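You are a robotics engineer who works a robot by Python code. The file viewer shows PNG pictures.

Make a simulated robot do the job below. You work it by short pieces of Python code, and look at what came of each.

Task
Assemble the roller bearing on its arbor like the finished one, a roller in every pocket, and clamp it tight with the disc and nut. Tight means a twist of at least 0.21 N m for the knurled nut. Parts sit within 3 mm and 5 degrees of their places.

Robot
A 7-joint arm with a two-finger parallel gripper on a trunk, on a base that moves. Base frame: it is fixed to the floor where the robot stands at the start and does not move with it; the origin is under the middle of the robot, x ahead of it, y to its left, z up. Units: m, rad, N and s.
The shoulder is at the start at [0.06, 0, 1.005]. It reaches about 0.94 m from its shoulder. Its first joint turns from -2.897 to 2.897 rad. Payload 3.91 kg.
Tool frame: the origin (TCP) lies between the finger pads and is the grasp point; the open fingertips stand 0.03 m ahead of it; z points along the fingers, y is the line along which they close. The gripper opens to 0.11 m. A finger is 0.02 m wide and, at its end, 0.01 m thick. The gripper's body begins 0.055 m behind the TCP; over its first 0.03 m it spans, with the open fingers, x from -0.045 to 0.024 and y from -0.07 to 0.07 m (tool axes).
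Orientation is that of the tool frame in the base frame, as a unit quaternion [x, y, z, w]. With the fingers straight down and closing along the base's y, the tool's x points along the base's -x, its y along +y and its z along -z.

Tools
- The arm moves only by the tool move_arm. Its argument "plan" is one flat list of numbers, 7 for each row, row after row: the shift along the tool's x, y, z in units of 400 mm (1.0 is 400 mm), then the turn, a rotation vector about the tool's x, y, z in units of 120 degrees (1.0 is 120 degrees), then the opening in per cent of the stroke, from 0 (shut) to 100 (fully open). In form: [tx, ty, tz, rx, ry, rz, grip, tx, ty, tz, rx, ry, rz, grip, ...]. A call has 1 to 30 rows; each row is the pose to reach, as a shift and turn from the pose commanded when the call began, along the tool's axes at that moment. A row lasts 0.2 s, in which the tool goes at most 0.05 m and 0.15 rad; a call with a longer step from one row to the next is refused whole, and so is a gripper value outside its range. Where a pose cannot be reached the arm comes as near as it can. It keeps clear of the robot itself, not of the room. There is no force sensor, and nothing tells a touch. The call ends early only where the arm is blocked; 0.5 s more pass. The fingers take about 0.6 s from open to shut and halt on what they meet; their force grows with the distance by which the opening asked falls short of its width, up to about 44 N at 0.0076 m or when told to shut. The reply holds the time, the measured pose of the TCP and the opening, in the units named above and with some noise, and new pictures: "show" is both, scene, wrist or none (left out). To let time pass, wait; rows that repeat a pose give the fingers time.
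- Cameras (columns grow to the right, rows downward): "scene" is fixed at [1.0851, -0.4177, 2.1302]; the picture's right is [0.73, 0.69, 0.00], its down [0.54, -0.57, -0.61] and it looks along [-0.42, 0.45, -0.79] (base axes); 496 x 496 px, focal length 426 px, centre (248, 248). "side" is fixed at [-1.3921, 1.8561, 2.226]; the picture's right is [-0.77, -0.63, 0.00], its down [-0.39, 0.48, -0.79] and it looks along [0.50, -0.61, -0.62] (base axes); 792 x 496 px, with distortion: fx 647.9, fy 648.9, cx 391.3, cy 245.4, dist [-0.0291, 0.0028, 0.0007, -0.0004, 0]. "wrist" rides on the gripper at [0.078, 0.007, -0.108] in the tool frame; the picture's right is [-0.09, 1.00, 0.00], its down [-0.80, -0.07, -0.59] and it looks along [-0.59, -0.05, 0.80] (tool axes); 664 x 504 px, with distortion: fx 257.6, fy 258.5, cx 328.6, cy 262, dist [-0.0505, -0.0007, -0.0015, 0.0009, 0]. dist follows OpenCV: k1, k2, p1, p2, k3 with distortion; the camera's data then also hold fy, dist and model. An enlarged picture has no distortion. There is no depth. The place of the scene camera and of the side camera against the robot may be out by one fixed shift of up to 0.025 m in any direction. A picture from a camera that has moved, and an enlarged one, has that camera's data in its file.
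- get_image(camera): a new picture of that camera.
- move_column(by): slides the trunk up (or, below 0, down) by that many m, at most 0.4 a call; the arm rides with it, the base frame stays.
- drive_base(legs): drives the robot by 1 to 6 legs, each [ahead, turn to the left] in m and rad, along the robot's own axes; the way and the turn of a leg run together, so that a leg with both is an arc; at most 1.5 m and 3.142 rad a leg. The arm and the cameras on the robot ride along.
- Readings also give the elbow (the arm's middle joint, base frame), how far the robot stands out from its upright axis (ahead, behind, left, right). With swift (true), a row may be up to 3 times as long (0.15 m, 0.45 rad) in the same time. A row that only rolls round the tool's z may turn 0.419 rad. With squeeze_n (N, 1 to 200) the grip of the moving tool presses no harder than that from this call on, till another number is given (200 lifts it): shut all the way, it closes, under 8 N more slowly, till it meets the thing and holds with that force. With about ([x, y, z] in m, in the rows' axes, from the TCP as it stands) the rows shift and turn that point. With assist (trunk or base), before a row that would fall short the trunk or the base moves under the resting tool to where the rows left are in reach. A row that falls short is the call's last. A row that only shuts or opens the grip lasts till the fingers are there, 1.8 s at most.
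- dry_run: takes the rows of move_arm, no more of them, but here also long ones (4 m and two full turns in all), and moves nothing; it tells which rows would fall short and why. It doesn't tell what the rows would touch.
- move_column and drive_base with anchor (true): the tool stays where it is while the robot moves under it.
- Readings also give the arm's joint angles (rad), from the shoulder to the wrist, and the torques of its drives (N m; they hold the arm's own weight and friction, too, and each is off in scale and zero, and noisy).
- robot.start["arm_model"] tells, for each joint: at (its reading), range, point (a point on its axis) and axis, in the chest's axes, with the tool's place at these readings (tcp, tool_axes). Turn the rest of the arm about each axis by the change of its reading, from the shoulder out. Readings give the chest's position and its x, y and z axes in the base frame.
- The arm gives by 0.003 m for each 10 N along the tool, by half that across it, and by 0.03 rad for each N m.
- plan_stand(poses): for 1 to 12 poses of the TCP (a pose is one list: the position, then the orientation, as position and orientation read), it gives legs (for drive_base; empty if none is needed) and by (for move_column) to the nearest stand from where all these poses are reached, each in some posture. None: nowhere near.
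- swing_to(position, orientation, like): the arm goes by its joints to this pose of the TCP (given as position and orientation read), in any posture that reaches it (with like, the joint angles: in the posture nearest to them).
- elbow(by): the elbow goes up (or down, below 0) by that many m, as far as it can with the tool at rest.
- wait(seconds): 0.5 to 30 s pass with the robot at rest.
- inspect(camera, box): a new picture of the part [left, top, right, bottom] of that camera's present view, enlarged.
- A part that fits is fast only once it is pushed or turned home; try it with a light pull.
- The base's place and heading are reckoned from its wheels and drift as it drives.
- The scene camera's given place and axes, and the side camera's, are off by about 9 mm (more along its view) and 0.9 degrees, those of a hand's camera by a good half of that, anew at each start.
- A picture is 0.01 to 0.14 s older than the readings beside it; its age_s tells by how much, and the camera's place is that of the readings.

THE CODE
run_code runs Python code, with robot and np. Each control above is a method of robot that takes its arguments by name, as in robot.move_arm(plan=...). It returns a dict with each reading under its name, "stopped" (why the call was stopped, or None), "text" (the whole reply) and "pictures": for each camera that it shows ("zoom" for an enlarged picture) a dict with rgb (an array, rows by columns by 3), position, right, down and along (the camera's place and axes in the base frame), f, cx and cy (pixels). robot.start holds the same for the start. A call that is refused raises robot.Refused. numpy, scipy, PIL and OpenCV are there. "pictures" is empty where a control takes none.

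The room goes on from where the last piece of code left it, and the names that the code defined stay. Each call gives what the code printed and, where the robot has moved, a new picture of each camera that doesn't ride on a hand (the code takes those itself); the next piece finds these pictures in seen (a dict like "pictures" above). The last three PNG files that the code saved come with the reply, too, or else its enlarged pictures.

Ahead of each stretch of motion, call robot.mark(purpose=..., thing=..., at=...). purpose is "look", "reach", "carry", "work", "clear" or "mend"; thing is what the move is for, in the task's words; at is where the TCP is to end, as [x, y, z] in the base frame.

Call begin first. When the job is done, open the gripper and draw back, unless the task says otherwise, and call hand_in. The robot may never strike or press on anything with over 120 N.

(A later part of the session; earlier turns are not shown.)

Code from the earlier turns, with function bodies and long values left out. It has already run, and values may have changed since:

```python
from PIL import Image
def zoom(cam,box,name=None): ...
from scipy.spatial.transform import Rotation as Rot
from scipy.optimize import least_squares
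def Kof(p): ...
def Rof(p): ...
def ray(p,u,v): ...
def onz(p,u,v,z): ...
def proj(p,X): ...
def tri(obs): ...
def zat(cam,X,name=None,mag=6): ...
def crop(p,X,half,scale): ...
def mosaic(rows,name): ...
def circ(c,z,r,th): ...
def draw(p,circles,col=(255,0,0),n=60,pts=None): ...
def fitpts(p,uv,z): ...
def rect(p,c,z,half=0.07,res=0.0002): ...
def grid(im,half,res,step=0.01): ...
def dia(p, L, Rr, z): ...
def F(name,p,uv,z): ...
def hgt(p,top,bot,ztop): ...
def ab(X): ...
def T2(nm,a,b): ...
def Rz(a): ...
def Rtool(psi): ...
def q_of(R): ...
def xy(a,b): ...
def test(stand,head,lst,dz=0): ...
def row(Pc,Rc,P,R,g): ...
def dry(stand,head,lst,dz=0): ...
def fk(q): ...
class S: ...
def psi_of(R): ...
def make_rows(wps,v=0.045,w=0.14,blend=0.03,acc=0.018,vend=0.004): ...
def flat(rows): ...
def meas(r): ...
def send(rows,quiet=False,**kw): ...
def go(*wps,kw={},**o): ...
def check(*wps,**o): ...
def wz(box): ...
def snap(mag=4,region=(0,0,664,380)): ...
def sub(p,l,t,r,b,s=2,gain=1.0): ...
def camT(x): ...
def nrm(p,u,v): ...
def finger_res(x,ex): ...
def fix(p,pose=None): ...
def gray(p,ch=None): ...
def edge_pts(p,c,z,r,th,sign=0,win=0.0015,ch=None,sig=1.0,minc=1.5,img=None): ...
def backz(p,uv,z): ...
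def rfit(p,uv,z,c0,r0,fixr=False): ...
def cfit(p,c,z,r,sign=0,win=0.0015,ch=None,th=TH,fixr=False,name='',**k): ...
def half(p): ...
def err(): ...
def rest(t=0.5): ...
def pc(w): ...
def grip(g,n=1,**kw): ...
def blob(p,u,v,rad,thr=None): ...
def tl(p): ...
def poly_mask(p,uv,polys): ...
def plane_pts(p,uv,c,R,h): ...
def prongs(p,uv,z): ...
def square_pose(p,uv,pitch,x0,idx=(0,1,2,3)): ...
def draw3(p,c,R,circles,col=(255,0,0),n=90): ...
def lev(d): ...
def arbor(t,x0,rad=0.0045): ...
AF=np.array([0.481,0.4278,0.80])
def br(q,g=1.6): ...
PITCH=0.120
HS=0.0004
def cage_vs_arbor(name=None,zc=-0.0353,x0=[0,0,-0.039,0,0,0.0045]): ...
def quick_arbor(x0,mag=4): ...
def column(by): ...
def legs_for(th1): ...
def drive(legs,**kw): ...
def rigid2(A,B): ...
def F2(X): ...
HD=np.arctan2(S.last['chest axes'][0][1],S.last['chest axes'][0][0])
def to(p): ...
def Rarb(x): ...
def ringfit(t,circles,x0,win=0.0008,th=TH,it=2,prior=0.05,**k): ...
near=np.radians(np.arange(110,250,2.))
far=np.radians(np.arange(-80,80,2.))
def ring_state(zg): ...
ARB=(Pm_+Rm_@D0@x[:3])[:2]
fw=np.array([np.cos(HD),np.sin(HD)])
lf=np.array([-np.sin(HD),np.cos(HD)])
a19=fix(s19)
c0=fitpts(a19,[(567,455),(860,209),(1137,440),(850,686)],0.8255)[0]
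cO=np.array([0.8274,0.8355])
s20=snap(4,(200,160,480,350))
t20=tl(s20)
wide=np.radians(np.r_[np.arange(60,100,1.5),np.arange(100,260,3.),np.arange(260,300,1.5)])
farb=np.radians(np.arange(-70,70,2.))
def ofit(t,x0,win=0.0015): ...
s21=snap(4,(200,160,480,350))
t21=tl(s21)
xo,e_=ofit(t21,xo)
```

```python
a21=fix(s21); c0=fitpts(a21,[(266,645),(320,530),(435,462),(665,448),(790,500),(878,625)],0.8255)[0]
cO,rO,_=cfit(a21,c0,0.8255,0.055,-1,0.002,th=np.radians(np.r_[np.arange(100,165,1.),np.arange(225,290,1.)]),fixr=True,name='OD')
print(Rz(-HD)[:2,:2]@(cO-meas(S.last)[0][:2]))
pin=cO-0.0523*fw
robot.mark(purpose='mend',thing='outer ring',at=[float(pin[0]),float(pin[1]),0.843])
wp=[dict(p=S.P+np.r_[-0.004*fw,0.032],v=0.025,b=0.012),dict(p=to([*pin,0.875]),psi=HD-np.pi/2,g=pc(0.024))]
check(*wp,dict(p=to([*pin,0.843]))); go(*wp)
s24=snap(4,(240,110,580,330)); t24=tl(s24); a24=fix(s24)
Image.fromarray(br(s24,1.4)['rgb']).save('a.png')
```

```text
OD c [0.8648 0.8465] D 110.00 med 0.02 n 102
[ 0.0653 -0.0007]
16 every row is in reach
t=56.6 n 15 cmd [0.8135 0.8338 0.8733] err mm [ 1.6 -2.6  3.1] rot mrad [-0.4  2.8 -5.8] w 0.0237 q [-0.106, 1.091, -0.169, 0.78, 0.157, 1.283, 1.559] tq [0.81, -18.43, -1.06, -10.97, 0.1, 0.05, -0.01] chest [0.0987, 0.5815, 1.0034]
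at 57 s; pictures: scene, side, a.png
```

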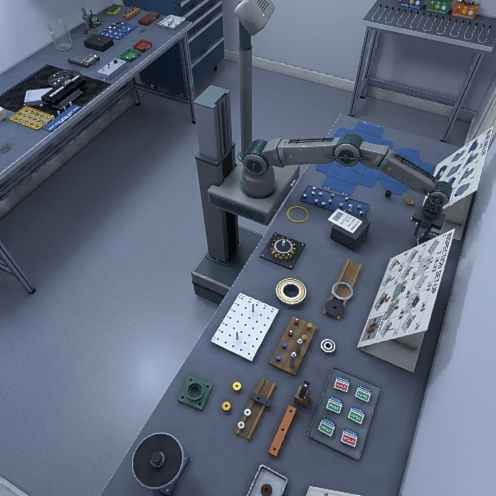

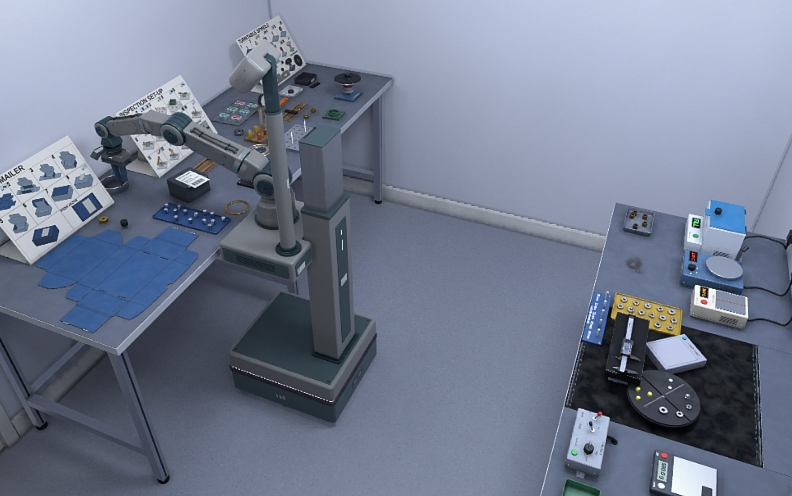

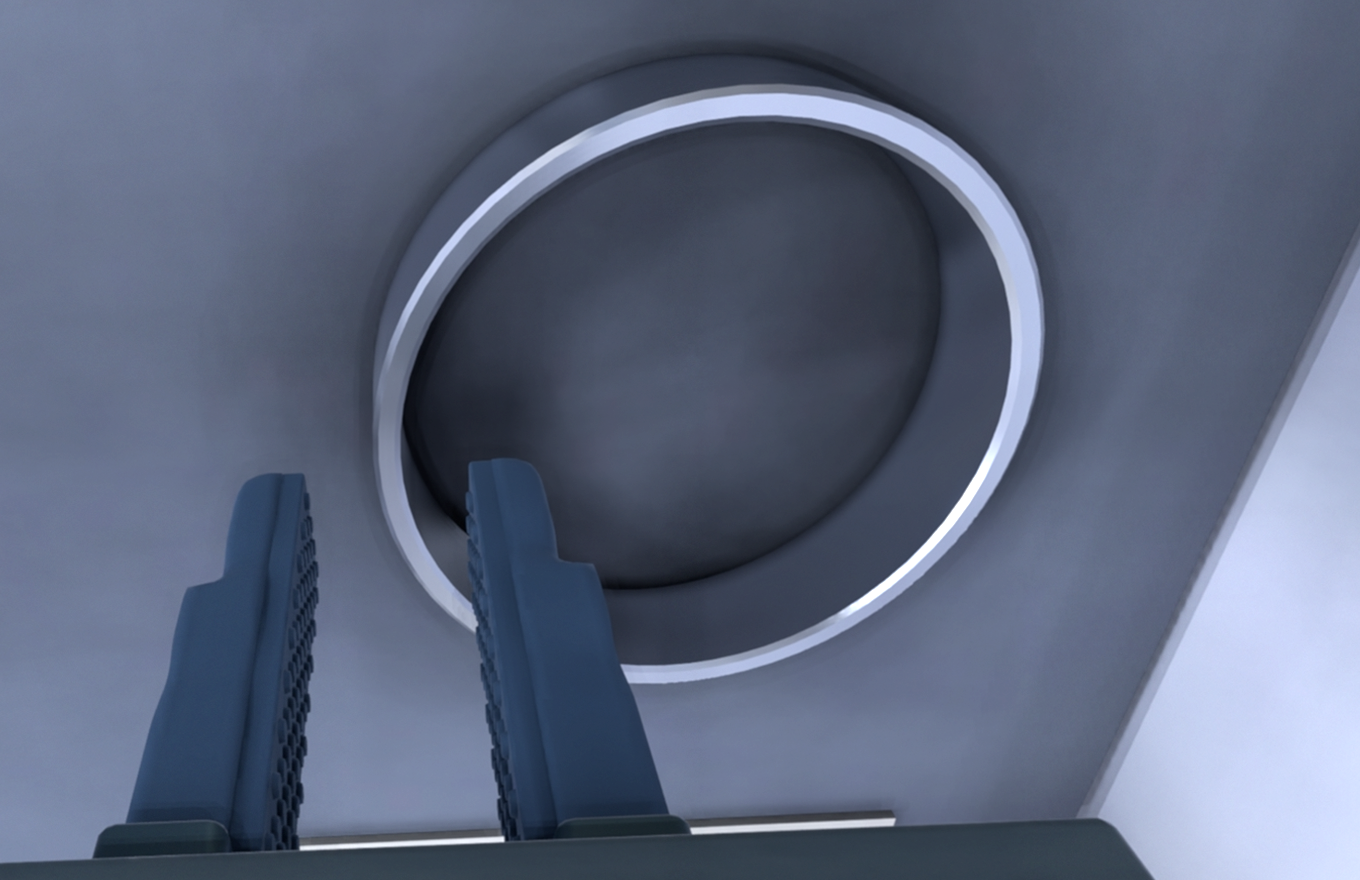

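```python
allo=np.radians(np.r_[np.arange(0,285,2.),np.arange(345,360,2.)])
def ofit(t,x0,win=0.0015,a=allo):
    return ringfit(t,[(-0.0006,0.055,-1,a),(-0.025,0.0503,0,np.radians(np.arange(0,120,2.)))],x0,win=win,it=3)
xo,e_=ofit(t24,[0,0.0523,-0.0503,0,0],0.002); print(xo*1e3,e_)
cO,rO,_=cfit(a24,cO,0.8255,0.055,-1,0.002,name='OD')
pin=cO-0.0523*fw; S.eb=np.array([0.001,-0.0026,0.0025])
go(dict(p=to([*pin,0.8415]),v=0.02))
grip(0,squeeze_n=200)
s25=snap(4,(240,110,620,350)); t25=tl(s25)
Image.fromarray(br(s25,1.4)['rgb']).save('a.png')
allo=np.radians(np.arange(5,250,2.))
xo,e_=ofit(t25,[0,0.0523,-0.016,0,0],0.002,allo); print(xo*1e3,e_)
```

```text
[  0.1496  52.2591 -49.7667  -0.0371   2.7189] 0.04912529272704455
OD c [0.8652 0.8459] D 110.09 med 0.05 n 164
t=57.7 n 3 cmd [0.8142 0.8332 0.839 ] err mm [ 0.  -2.4  2.1] rot mrad [ 0.8  4.4 -4.2] w 0.0237 q [-0.106, 1.122, -0.168, 0.815, 0.161, 1.215, 1.553] tq [0.64, -18.15, -1.33, -10.99, 0.11, 0.13, 0.04] chest [0.0986, 0.5815, 1.0034] 
t=58.2 n 1 cmd [0.8142 0.8332 0.839 ] err mm [-0.1 -2.1  1.6] rot mrad [ 1.2  1.6 -4.2] w 0.0051 q [-0.106, 1.122, -0.166, 0.819, 0.161, 1.213, 1.552] tq [1.05, -19.37, -1.11, -11.08, 0.09, -0.11, 0.03] chest [0.0987, 0.5815, 1.0034] 
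[ -0.1938  51.3429 -14.0165 -16.9304   2.5675] 0.07843452149761121
at 58 s; pictures: scene, side, a.png
```

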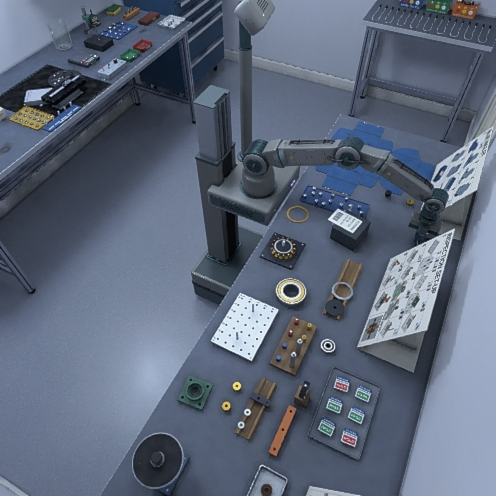

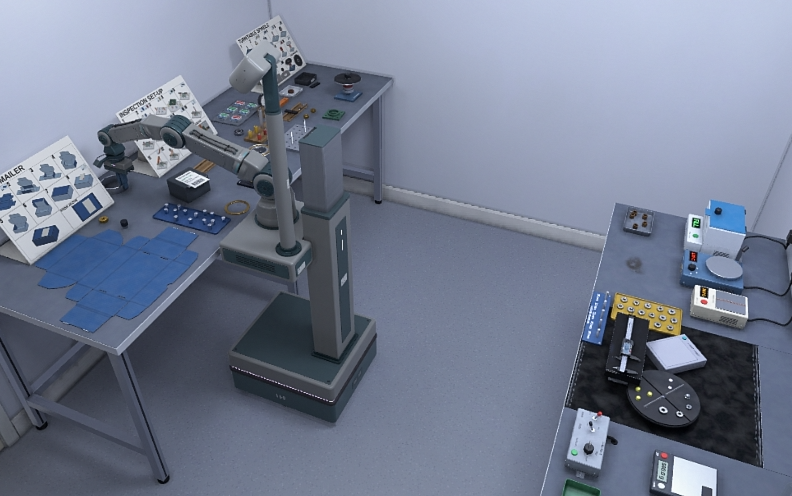

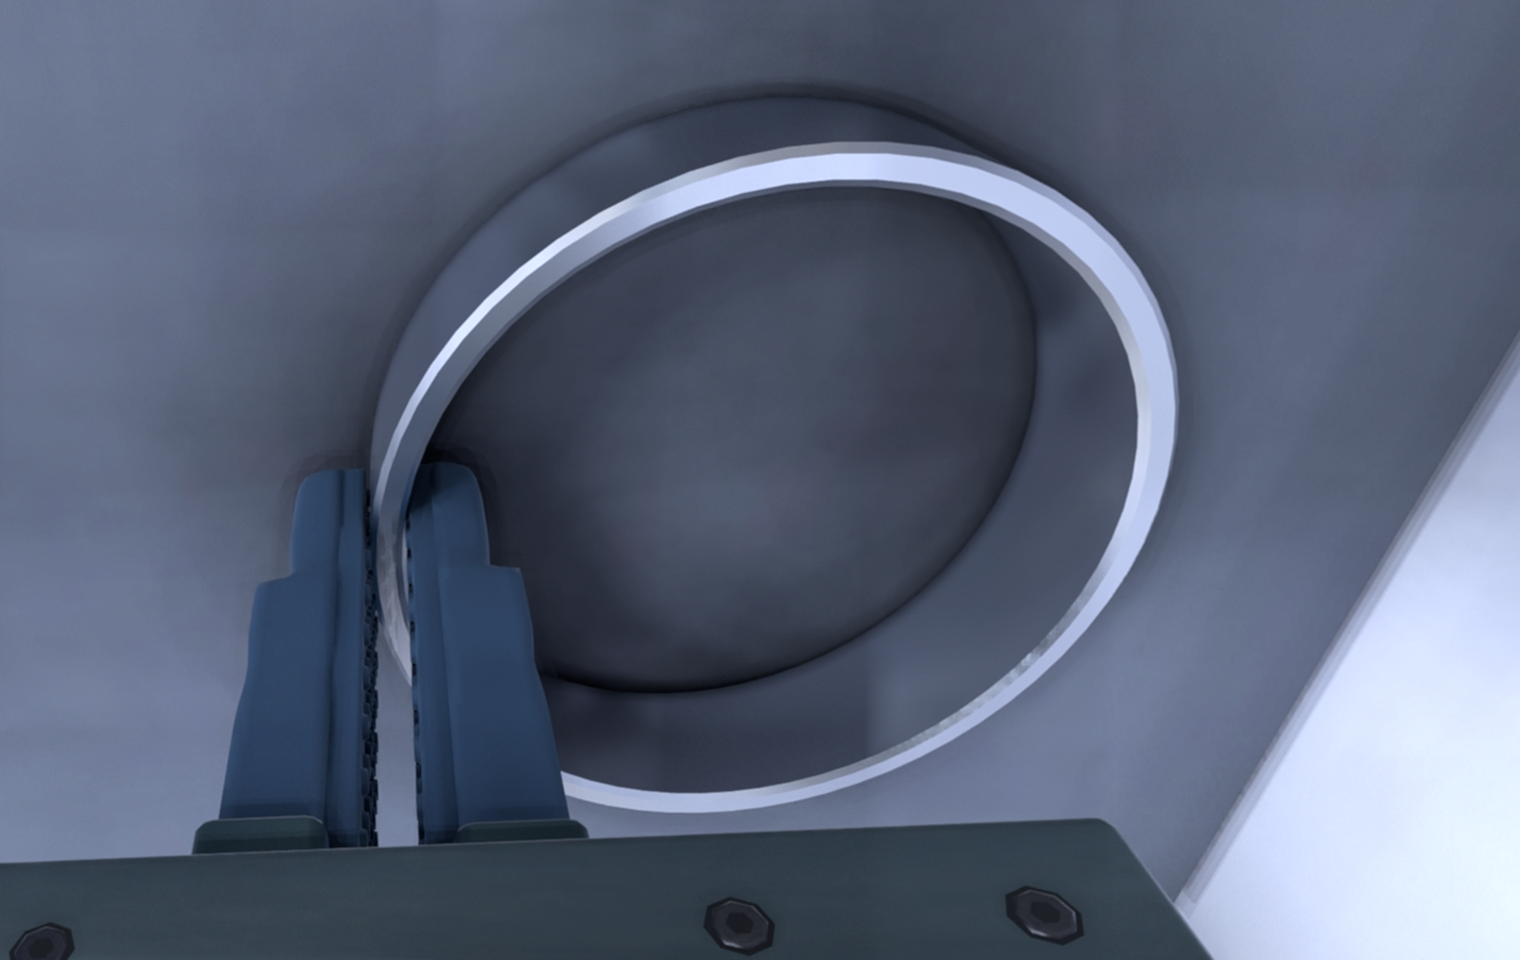

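```python
robot.mark(purpose='carry',thing='outer ring',at=[float(ARB[0]-0.052*lf[0]),float(ARB[1]-0.052*lf[1]),0.865])
go(dict(p=S.P+np.r_[-0.003*fw,0.02],v=0.012))
s26=snap(4,(240,110,620,350)); t26=tl(s26)
Image.fromarray(br(s26,1.4)['rgb']).save('a.png')
xo,e_=ofit(t26,[0,0.051,-0.016,-0.04,0],0.003,allo); print(xo*1e3,e_)
```

```text
t=59.3 n 2 cmd [0.8113 0.8324 0.859 ] err mm [ 0.6 -3.7  3.4] rot mrad [ 0.8  4.4 -4.2] w 0.0051 q [-0.106, 1.093, -0.168, 0.817, 0.161, 1.246, 1.552] tq [1.01, -20.31, -0.97, -12.04, 0.23, -0.21, 0.03] chest [0.099, 0.5816, 1.0034] 
[  0.1078  51.8348 -15.7044 -10.5712  16.8471] 0.052852151186374985
at 59 s; pictures: scene, side, a.png
```

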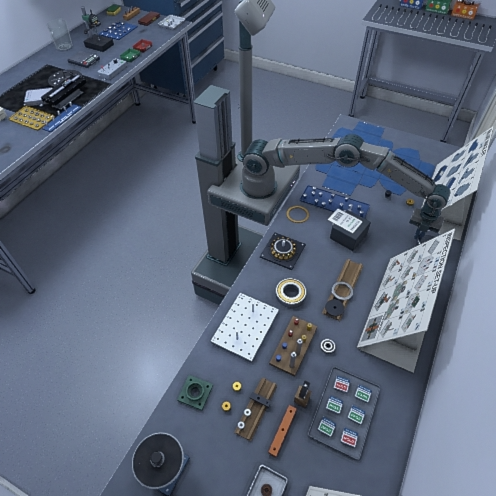

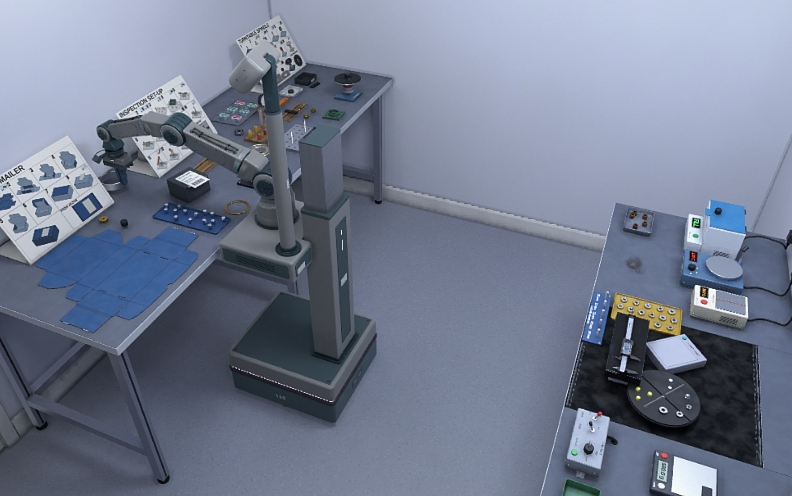

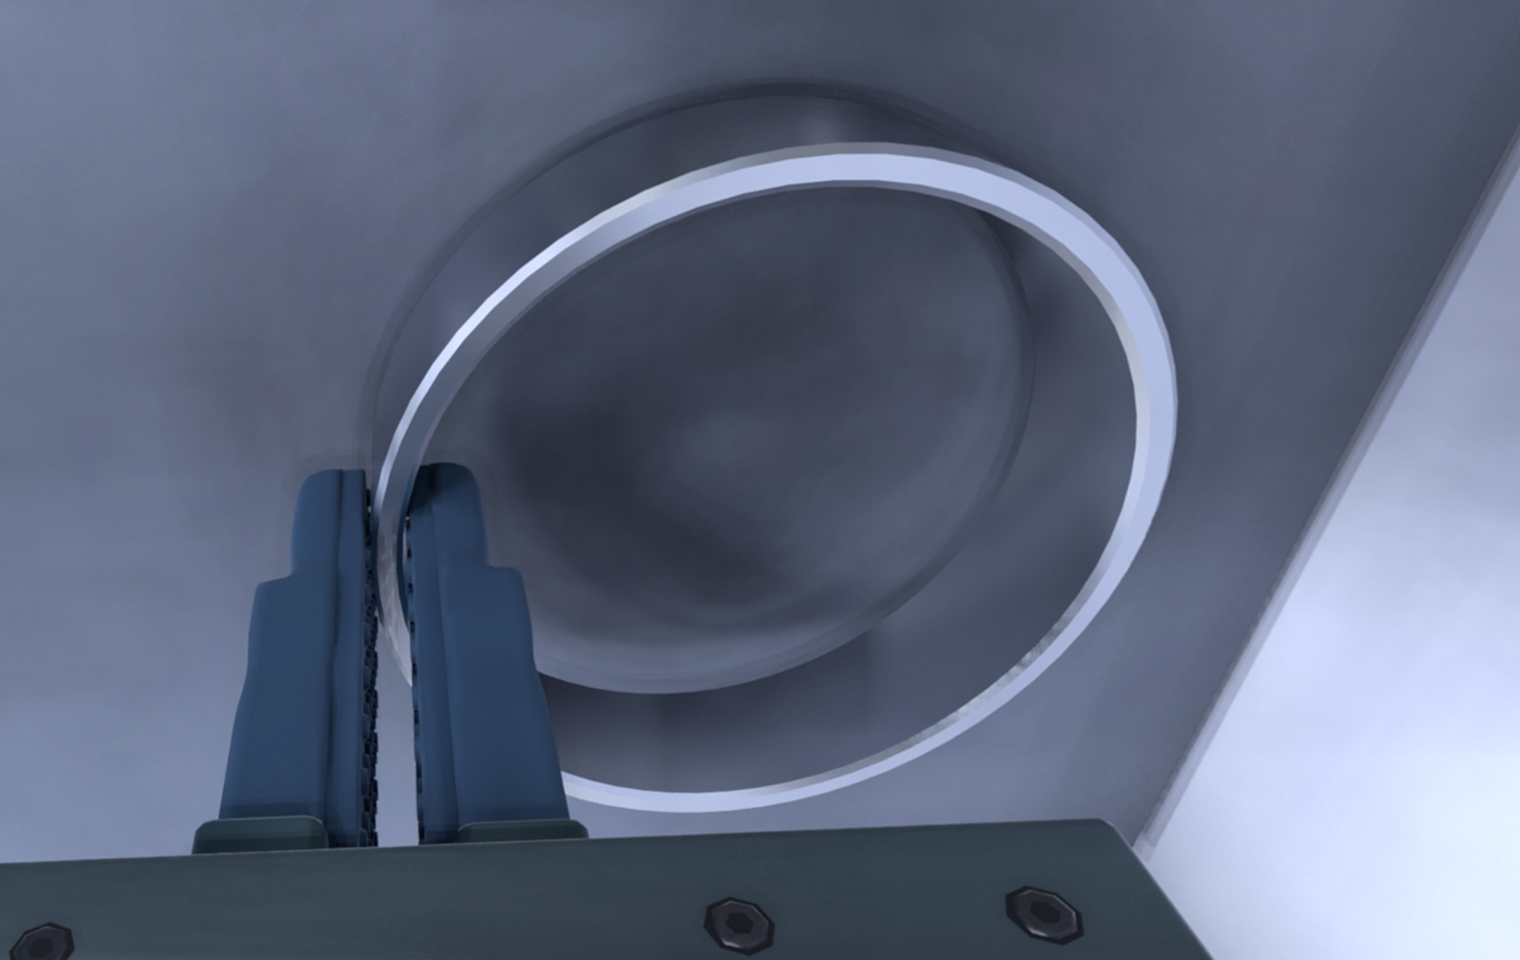

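```python
S.eb=np.array([0.0002,-0.0014,0.002])
tp=ARB-0.052*lf
wp=[dict(p=S.P+np.r_[-0.07*fw,0.095],b=0.05,v=0.035),dict(p=to([0.62,0.62,0.955]),psi=HD-0.6,b=0.08,v=0.04),dict(p=to([*tp,0.945]),psi=HD,b=0.02,v=0.04),dict(p=to([*tp,0.880]),v=0.02)]
check(*wp); go(*wp)
s27=snap(4,(240,50,620,350)); t27=tl(s27)
Image.fromarray(br(s27,1.4)['rgb']).save('a.png')
```

```text
23 every row is in reach
t=64.5 n 23 cmd [0.4689 0.3772 0.878 ] err mm [-0.3 -2.3  0.9] rot mrad [ 0.3 -2.  -4. ] w 0.0051 q [0.826, 0.325, -0.103, 2.222, 0.059, 0.597, -0.969] tq [0.26, -9.69, -0.75, -8.36, 0.0, 0.38, 0.11] chest [0.0988, 0.5812, 1.0035]
at 64 s; pictures: scene, side, a.png
```

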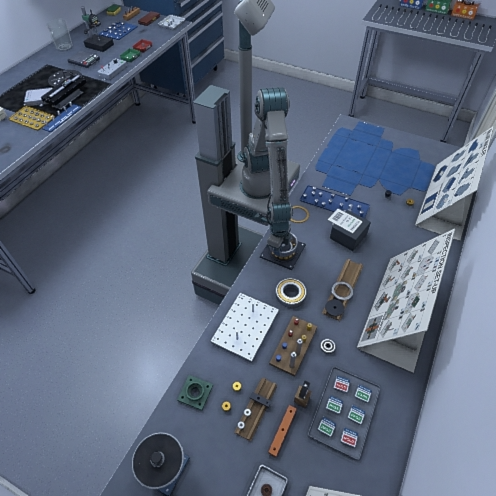

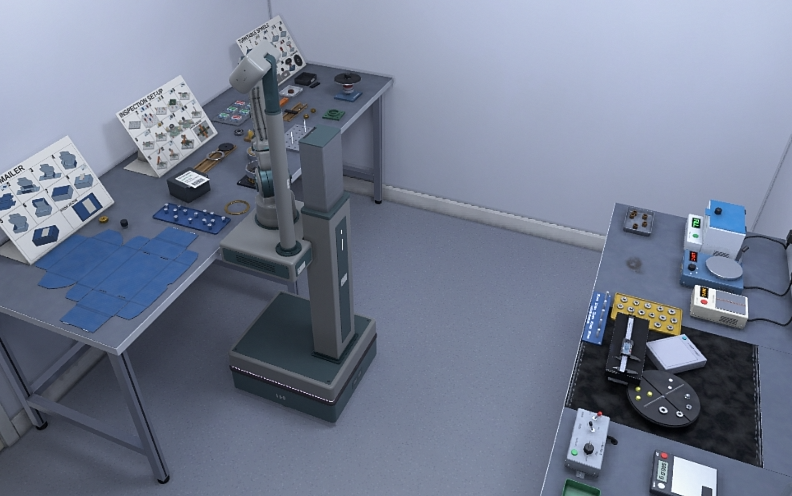

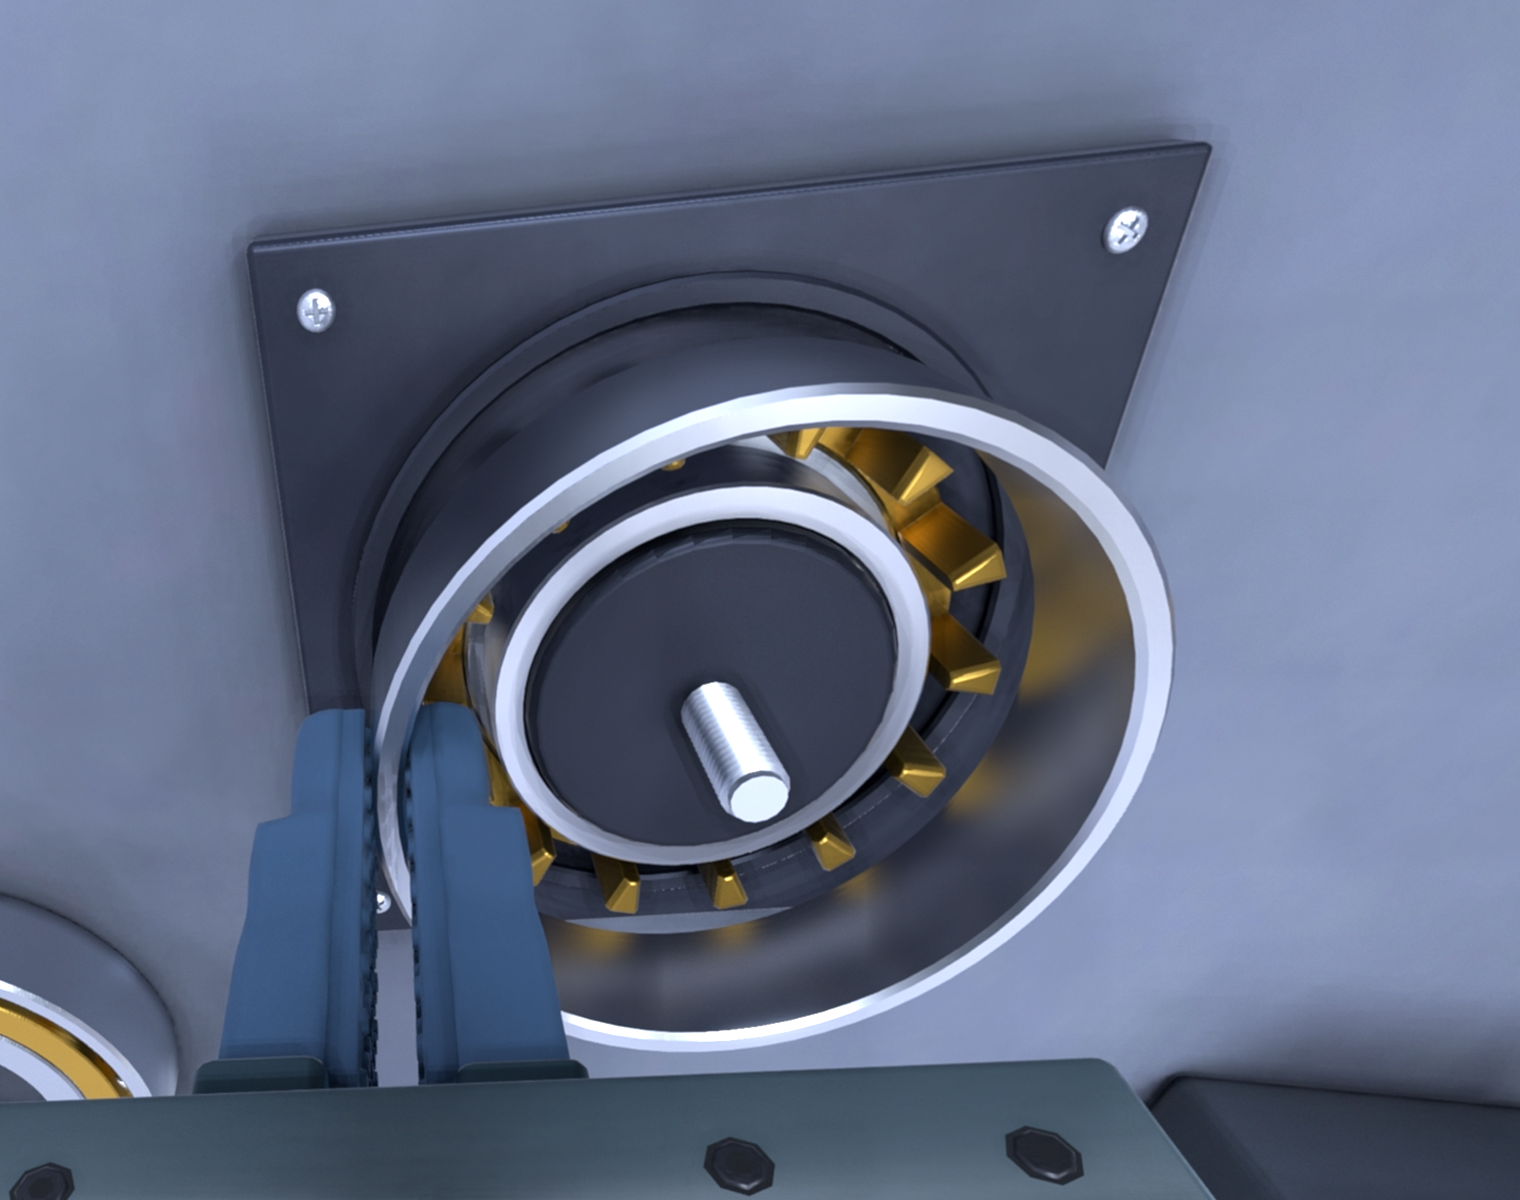

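```python
MS=np.array([[-1,-1,0],[-1,1,0],[1,1,0],[1,-1,0]])*PITCH/2
def arb_pose(t,scr,stud=None,x0=None):
    """scr: {index:(u,v)}, stud:(u,v) of the stud's top -> x of the screws' plane"""
    X=[MS[i] for i in scr]; uv=[scr[i] for i in scr]
    if stud is not None: X.append([0,0,0.054-HS]); uv.append(stud)
    X=np.array(X); uv=np.array(uv,float)
    s=least_squares(lambda x:np.r_[(proj(t,x[:3]+X@Rarb(x).T)-uv).ravel(),x[3:5]/0.005*0.4],x0); return s.x,np.abs(s.fun).max()
uv,idx=arbor(t27,[0.0,0.052,-0.069,0,0,0.01]); print(uv,idx)
x,e_=arb_pose(t27,{0:uv[0],1:uv[1]},(758,799),[0,0.052,-0.07,0,0,0]); print(x*1e3,e_)
print(ringfit(t27,[(0,0.0355,-1,far),(0,0.0357,-1,near)],[x[0],x[1],x[2]-HS+0.023,0,0],win=0.001,prior=0.003)[0]*1e3)
def ofit(t,x0,win=0.0015,a=allo):
    return ringfit(t,[(-0.0006,0.055,0,a),(0,0.054,0,np.radians(np.arange(-20,30,2.)))][:1]+[(-0.0012,0.0503,1,np.radians(np.arange(0,130,2.)))],x0,win=win,it=3)
for t in (t25,t26,t27):
    xo,e_=ofit(t,[0,0.052,-0.0155,-0.01,0],0.001); print(xo*1e3,e_)
Ro=Rot.from_rotvec([xo[3],xo[4],0]).as_matrix()
q=sub(br(t27,1.4),340,320,1200,1080,1.5)
Image.fromarray(draw3(q,xo[:3],Ro,[(-0.0006,0.055),(-0.0012,0.0503),(-0.025,0.0503),(-0.025,0.055)])).save('a.png')
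```

```text
[[ 314.7492  308.9781]
 [1126.6185  229.6317]
 [ 930.0458  879.026 ]
 [ 382.7716  902.8629]] [0, 1, 2, 3]
[  0.854   52.8817 -68.6313   1.9173   3.0912   8.096 ] 0.24729278894149853
[  2.4265  53.7229 -47.4244   1.541    2.0479]
[  0.0692  51.7916 -14.9149  -2.4313   0.0873] 0.05183789256538868
[  0.1725  51.8608 -15.0624  -6.603    0.2554] 0.051518979689406386
[  0.2993  51.9379 -15.3643  -7.5154  -0.6577] 0.08023328458888618
at 64 s; pictures: a.png
```

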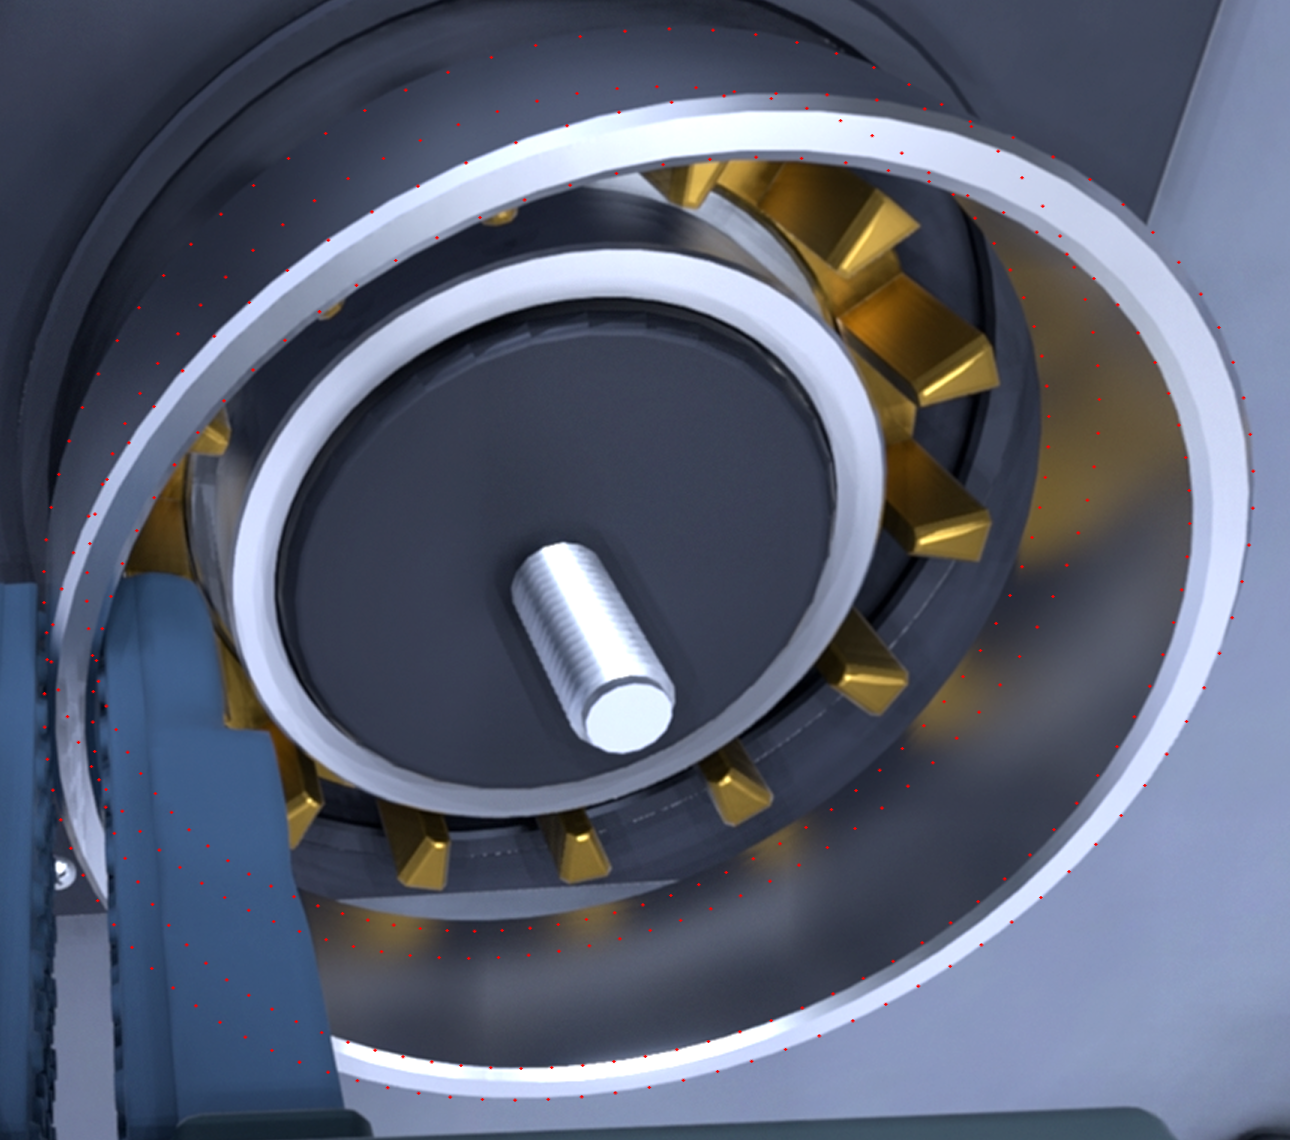

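```python
A=np.array([x[0],x[1],x[2]-HS]); Fp=np.array([0.00025,0.1067,-0.0417])
Pa,Ra_=S.P.copy(),S.R.copy(); Lw=Rz(psi_of(S.R))
noise=err()-np.array([0.0002,-0.0016,0.0018]); print('noise',noise*1e3)
rows=[]
for k in (0.08,0.25,0.45,0.65,0.83,0.95,1.0):
    th=0.134*k; Rx=Rot.from_rotvec([-th,0,0]).as_matrix()
    Ft=np.array([A[0],A[1]+0.0547,Fp[2]+(A[2]+0.0008-Fp[2])*k]); kk=min(1,k*4)
    Ft[:2]=Fp[:2]+(Ft[:2]-Fp[:2])*kk
    rows.append((Pa+Lw@(Ft-Rx@Fp)+0.5*noise*kk,Lw@Rx@Lw.T@Ra_,S.g))
send(rows)
s28=snap(4,(200,50,620,350)); t28=tl(s28)
Image.fromarray(br(s28,1.4)['rgb']).save('a.png')
xo,e_=ofit(t28,[0,0.052,-0.0155,-0.007,0],0.001); print(xo*1e3,e_)
```

```text
noise [-0.5094 -0.7229 -0.9   ]
t=66.1 n 7 cmd [0.4671 0.3841 0.8649] err mm [ 0.7 -2.1  2. ] rot mrad [ 0.5 -0.3 -1.4] w 0.0051 q [0.691, 0.312, -0.182, 2.313, -0.075, 0.421, -0.792] tq [-0.11, -9.73, -0.6, -7.06, 0.15, 0.11, 0.13] chest [0.0988, 0.5813, 1.0035] 
[  0.2463  51.9325 -15.3252  -6.1563  -0.2363] 0.09883631053242067
at 66 s; pictures: scene, side, a.png
```

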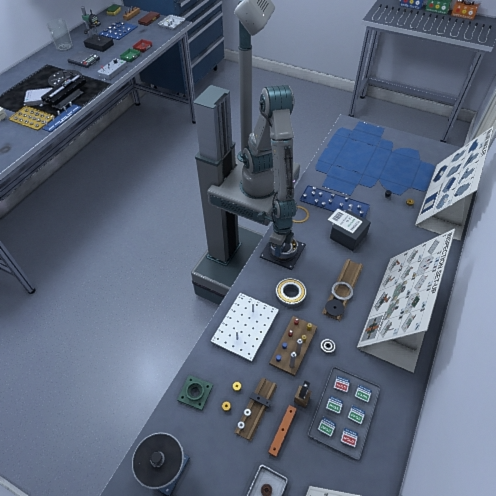

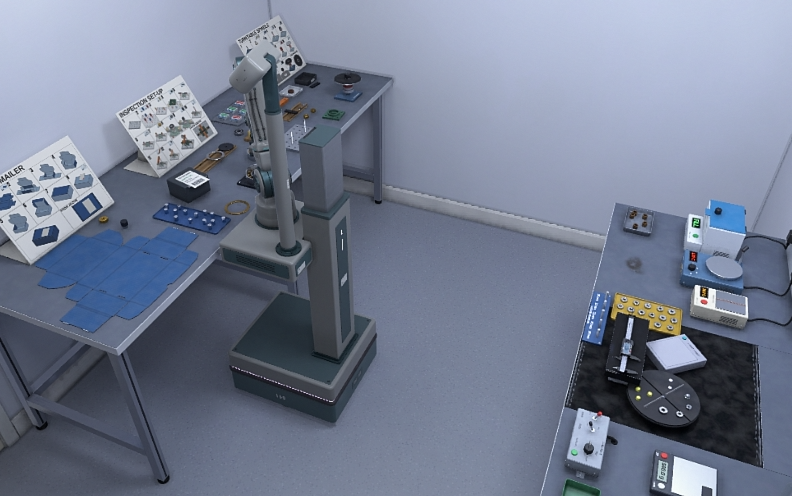

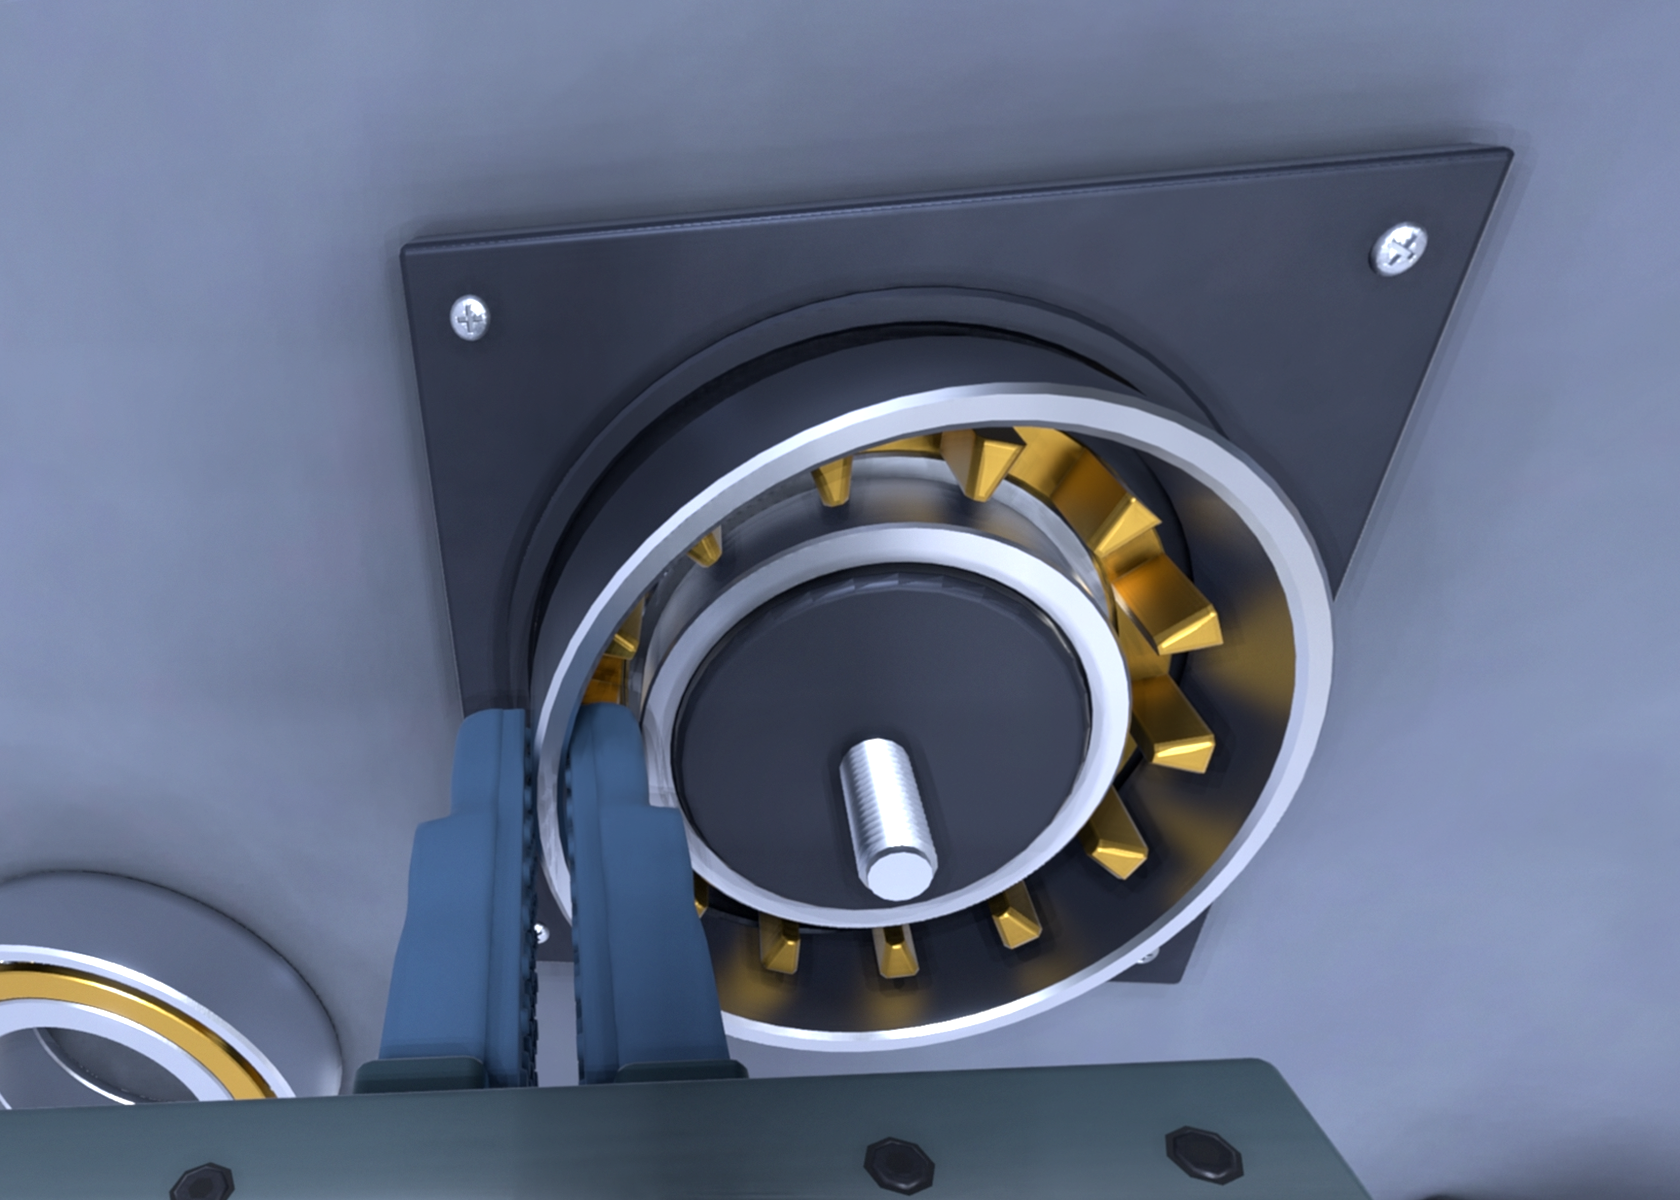

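```python
def arb_pose(t,scr,stud=None,x0=None,tilt=(0,0)):
    X=[MS[i] for i in scr]; uv=[scr[i] for i in scr]
    if stud is not None: X.append([0,0,0.054-HS]); uv.append(stud)
    X=np.array(X); uv=np.array(uv,float)
    s=least_squares(lambda x:np.r_[(proj(t,x[:3]+X@Rarb(x).T)-uv).ravel(),(x[3:5]-tilt)/0.005*0.4],x0); return s.x,np.abs(s.fun).max()
x,e_=arb_pose(t28,{0:blob(t28,469,317,32),1:blob(t28,1398,249,38)},(899.5,875.5),[0,0.052,-0.05,0.134,0,0],(0.134,0)); print(x*1e3,e_)
Rb=Rot.from_rotvec([x[3],x[4],0]).as_matrix(); Ro=Rot.from_rotvec([xo[3],xo[4],0]).as_matrix()
def inA(p): return (Rb.T@(p-x[:3])+[0,0,HS])*1e3
for nm,v in [('far',(0,0.055,-0.026)),('near',(0,-0.055,-0.026)),('+x',(0.055,0,-0.026)),('-x',(-0.055,0,-0.026))]: print(nm,inA(xo[:3]+Ro@np.array(v)))
print('finger',inA(np.array([0,0.0115,-0.03])))
zq=half(zat('scene',AF+[0,0,0.01])); zq2=half(zat('side',AF+[0,0,0.01]))
mosaic([[br(crop(zq,AF+[0,0,0.01],120,3)),br(crop(zq2,AF+[0,0,0.01],120,3))]],'a.png')
```

```text
[  0.1144  51.9322 -49.5534 132.9035  -3.6056   6.8813] 0.32666856516539156
far [ 0.1533 55.4011  0.9531]
near [  0.182  -53.5371  16.2004]
+x [55.1674  0.9206  8.3919]
-x [-54.832    0.9434   8.7616]
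finger [ -0.0344 -37.4846  25.139 ]
at 66 s; pictures: a.png
```

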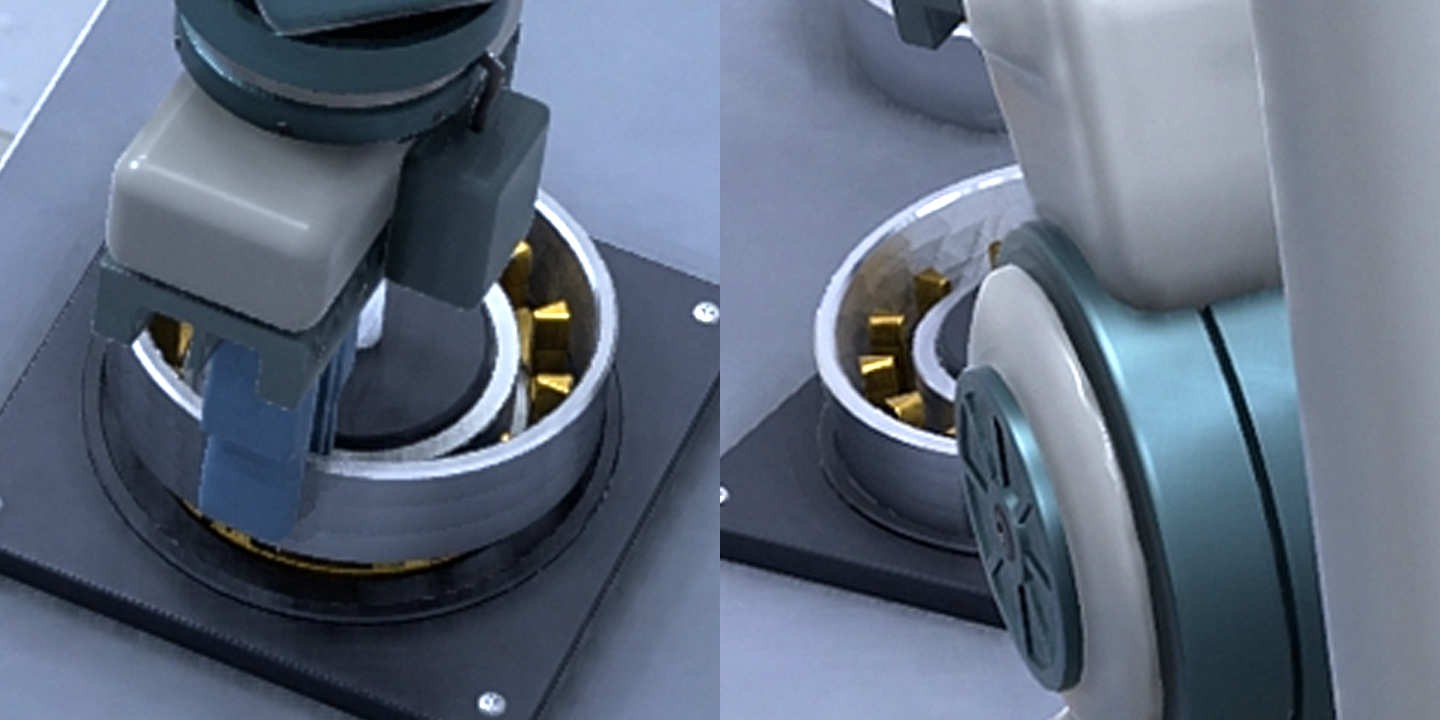

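```python
robot.mark(purpose='clear',thing='outer ring',at=[float(S.P[0]),float(S.P[1]),0.93])
grip(pc(0.012))
s29=snap(4,(200,50,620,350)); t29=tl(s29)
Image.fromarray(br(s29,1.4)['rgb']).save('a.png')
x,e_=arb_pose(t29,{0:blob(t29,469,317,36),1:blob(t29,1398,249,42)},blob(t29,899.5,875.5,1) if False else None,x,(0.133,-0.003)); print(x*1e3,e_)
Rb=Rot.from_rotvec([x[3],x[4],0]).as_matrix()
top=x[:3]+Rb@[0,0,0.026-HS]
xo,e_=ofit(t29,[*top,x[3],x[4]],0.0015) ; print(xo*1e3,e_,inA(xo[:3]))
zq=half(zat('scene',AF+[0,0,0.01])); zq2=half(zat('side',AF+[0,0,0.01]))
mosaic([[br(crop(zq,AF+[0,0,0.01],120,3)),br(crop(zq2,AF+[0,0,0.01],120,3))]],'b.png')
```

```text
t=66.7 n 1 cmd [0.4671 0.3841 0.8649] err mm [ 1.7 -0.8  1.2] rot mrad [-3.4 -0.9 -1.4] w 0.0121 q [0.686, 0.311, -0.185, 2.314, -0.079, 0.419, -0.785] tq [0.62, -8.7, -0.01, -6.65, 0.22, 0.42, 0.02] chest [0.0987, 0.5812, 1.0036] 
[ -0.4048  51.2227 -49.5162 133.      -3.       6.1536] 2.2737367544323206e-13
[ -0.1116  48.0951 -23.6485 137.004    4.2651] 0.05309261572460089 [ 0.3712  0.3302 26.453 ]
at 67 s; pictures: scene, side, a.png, b.png
```

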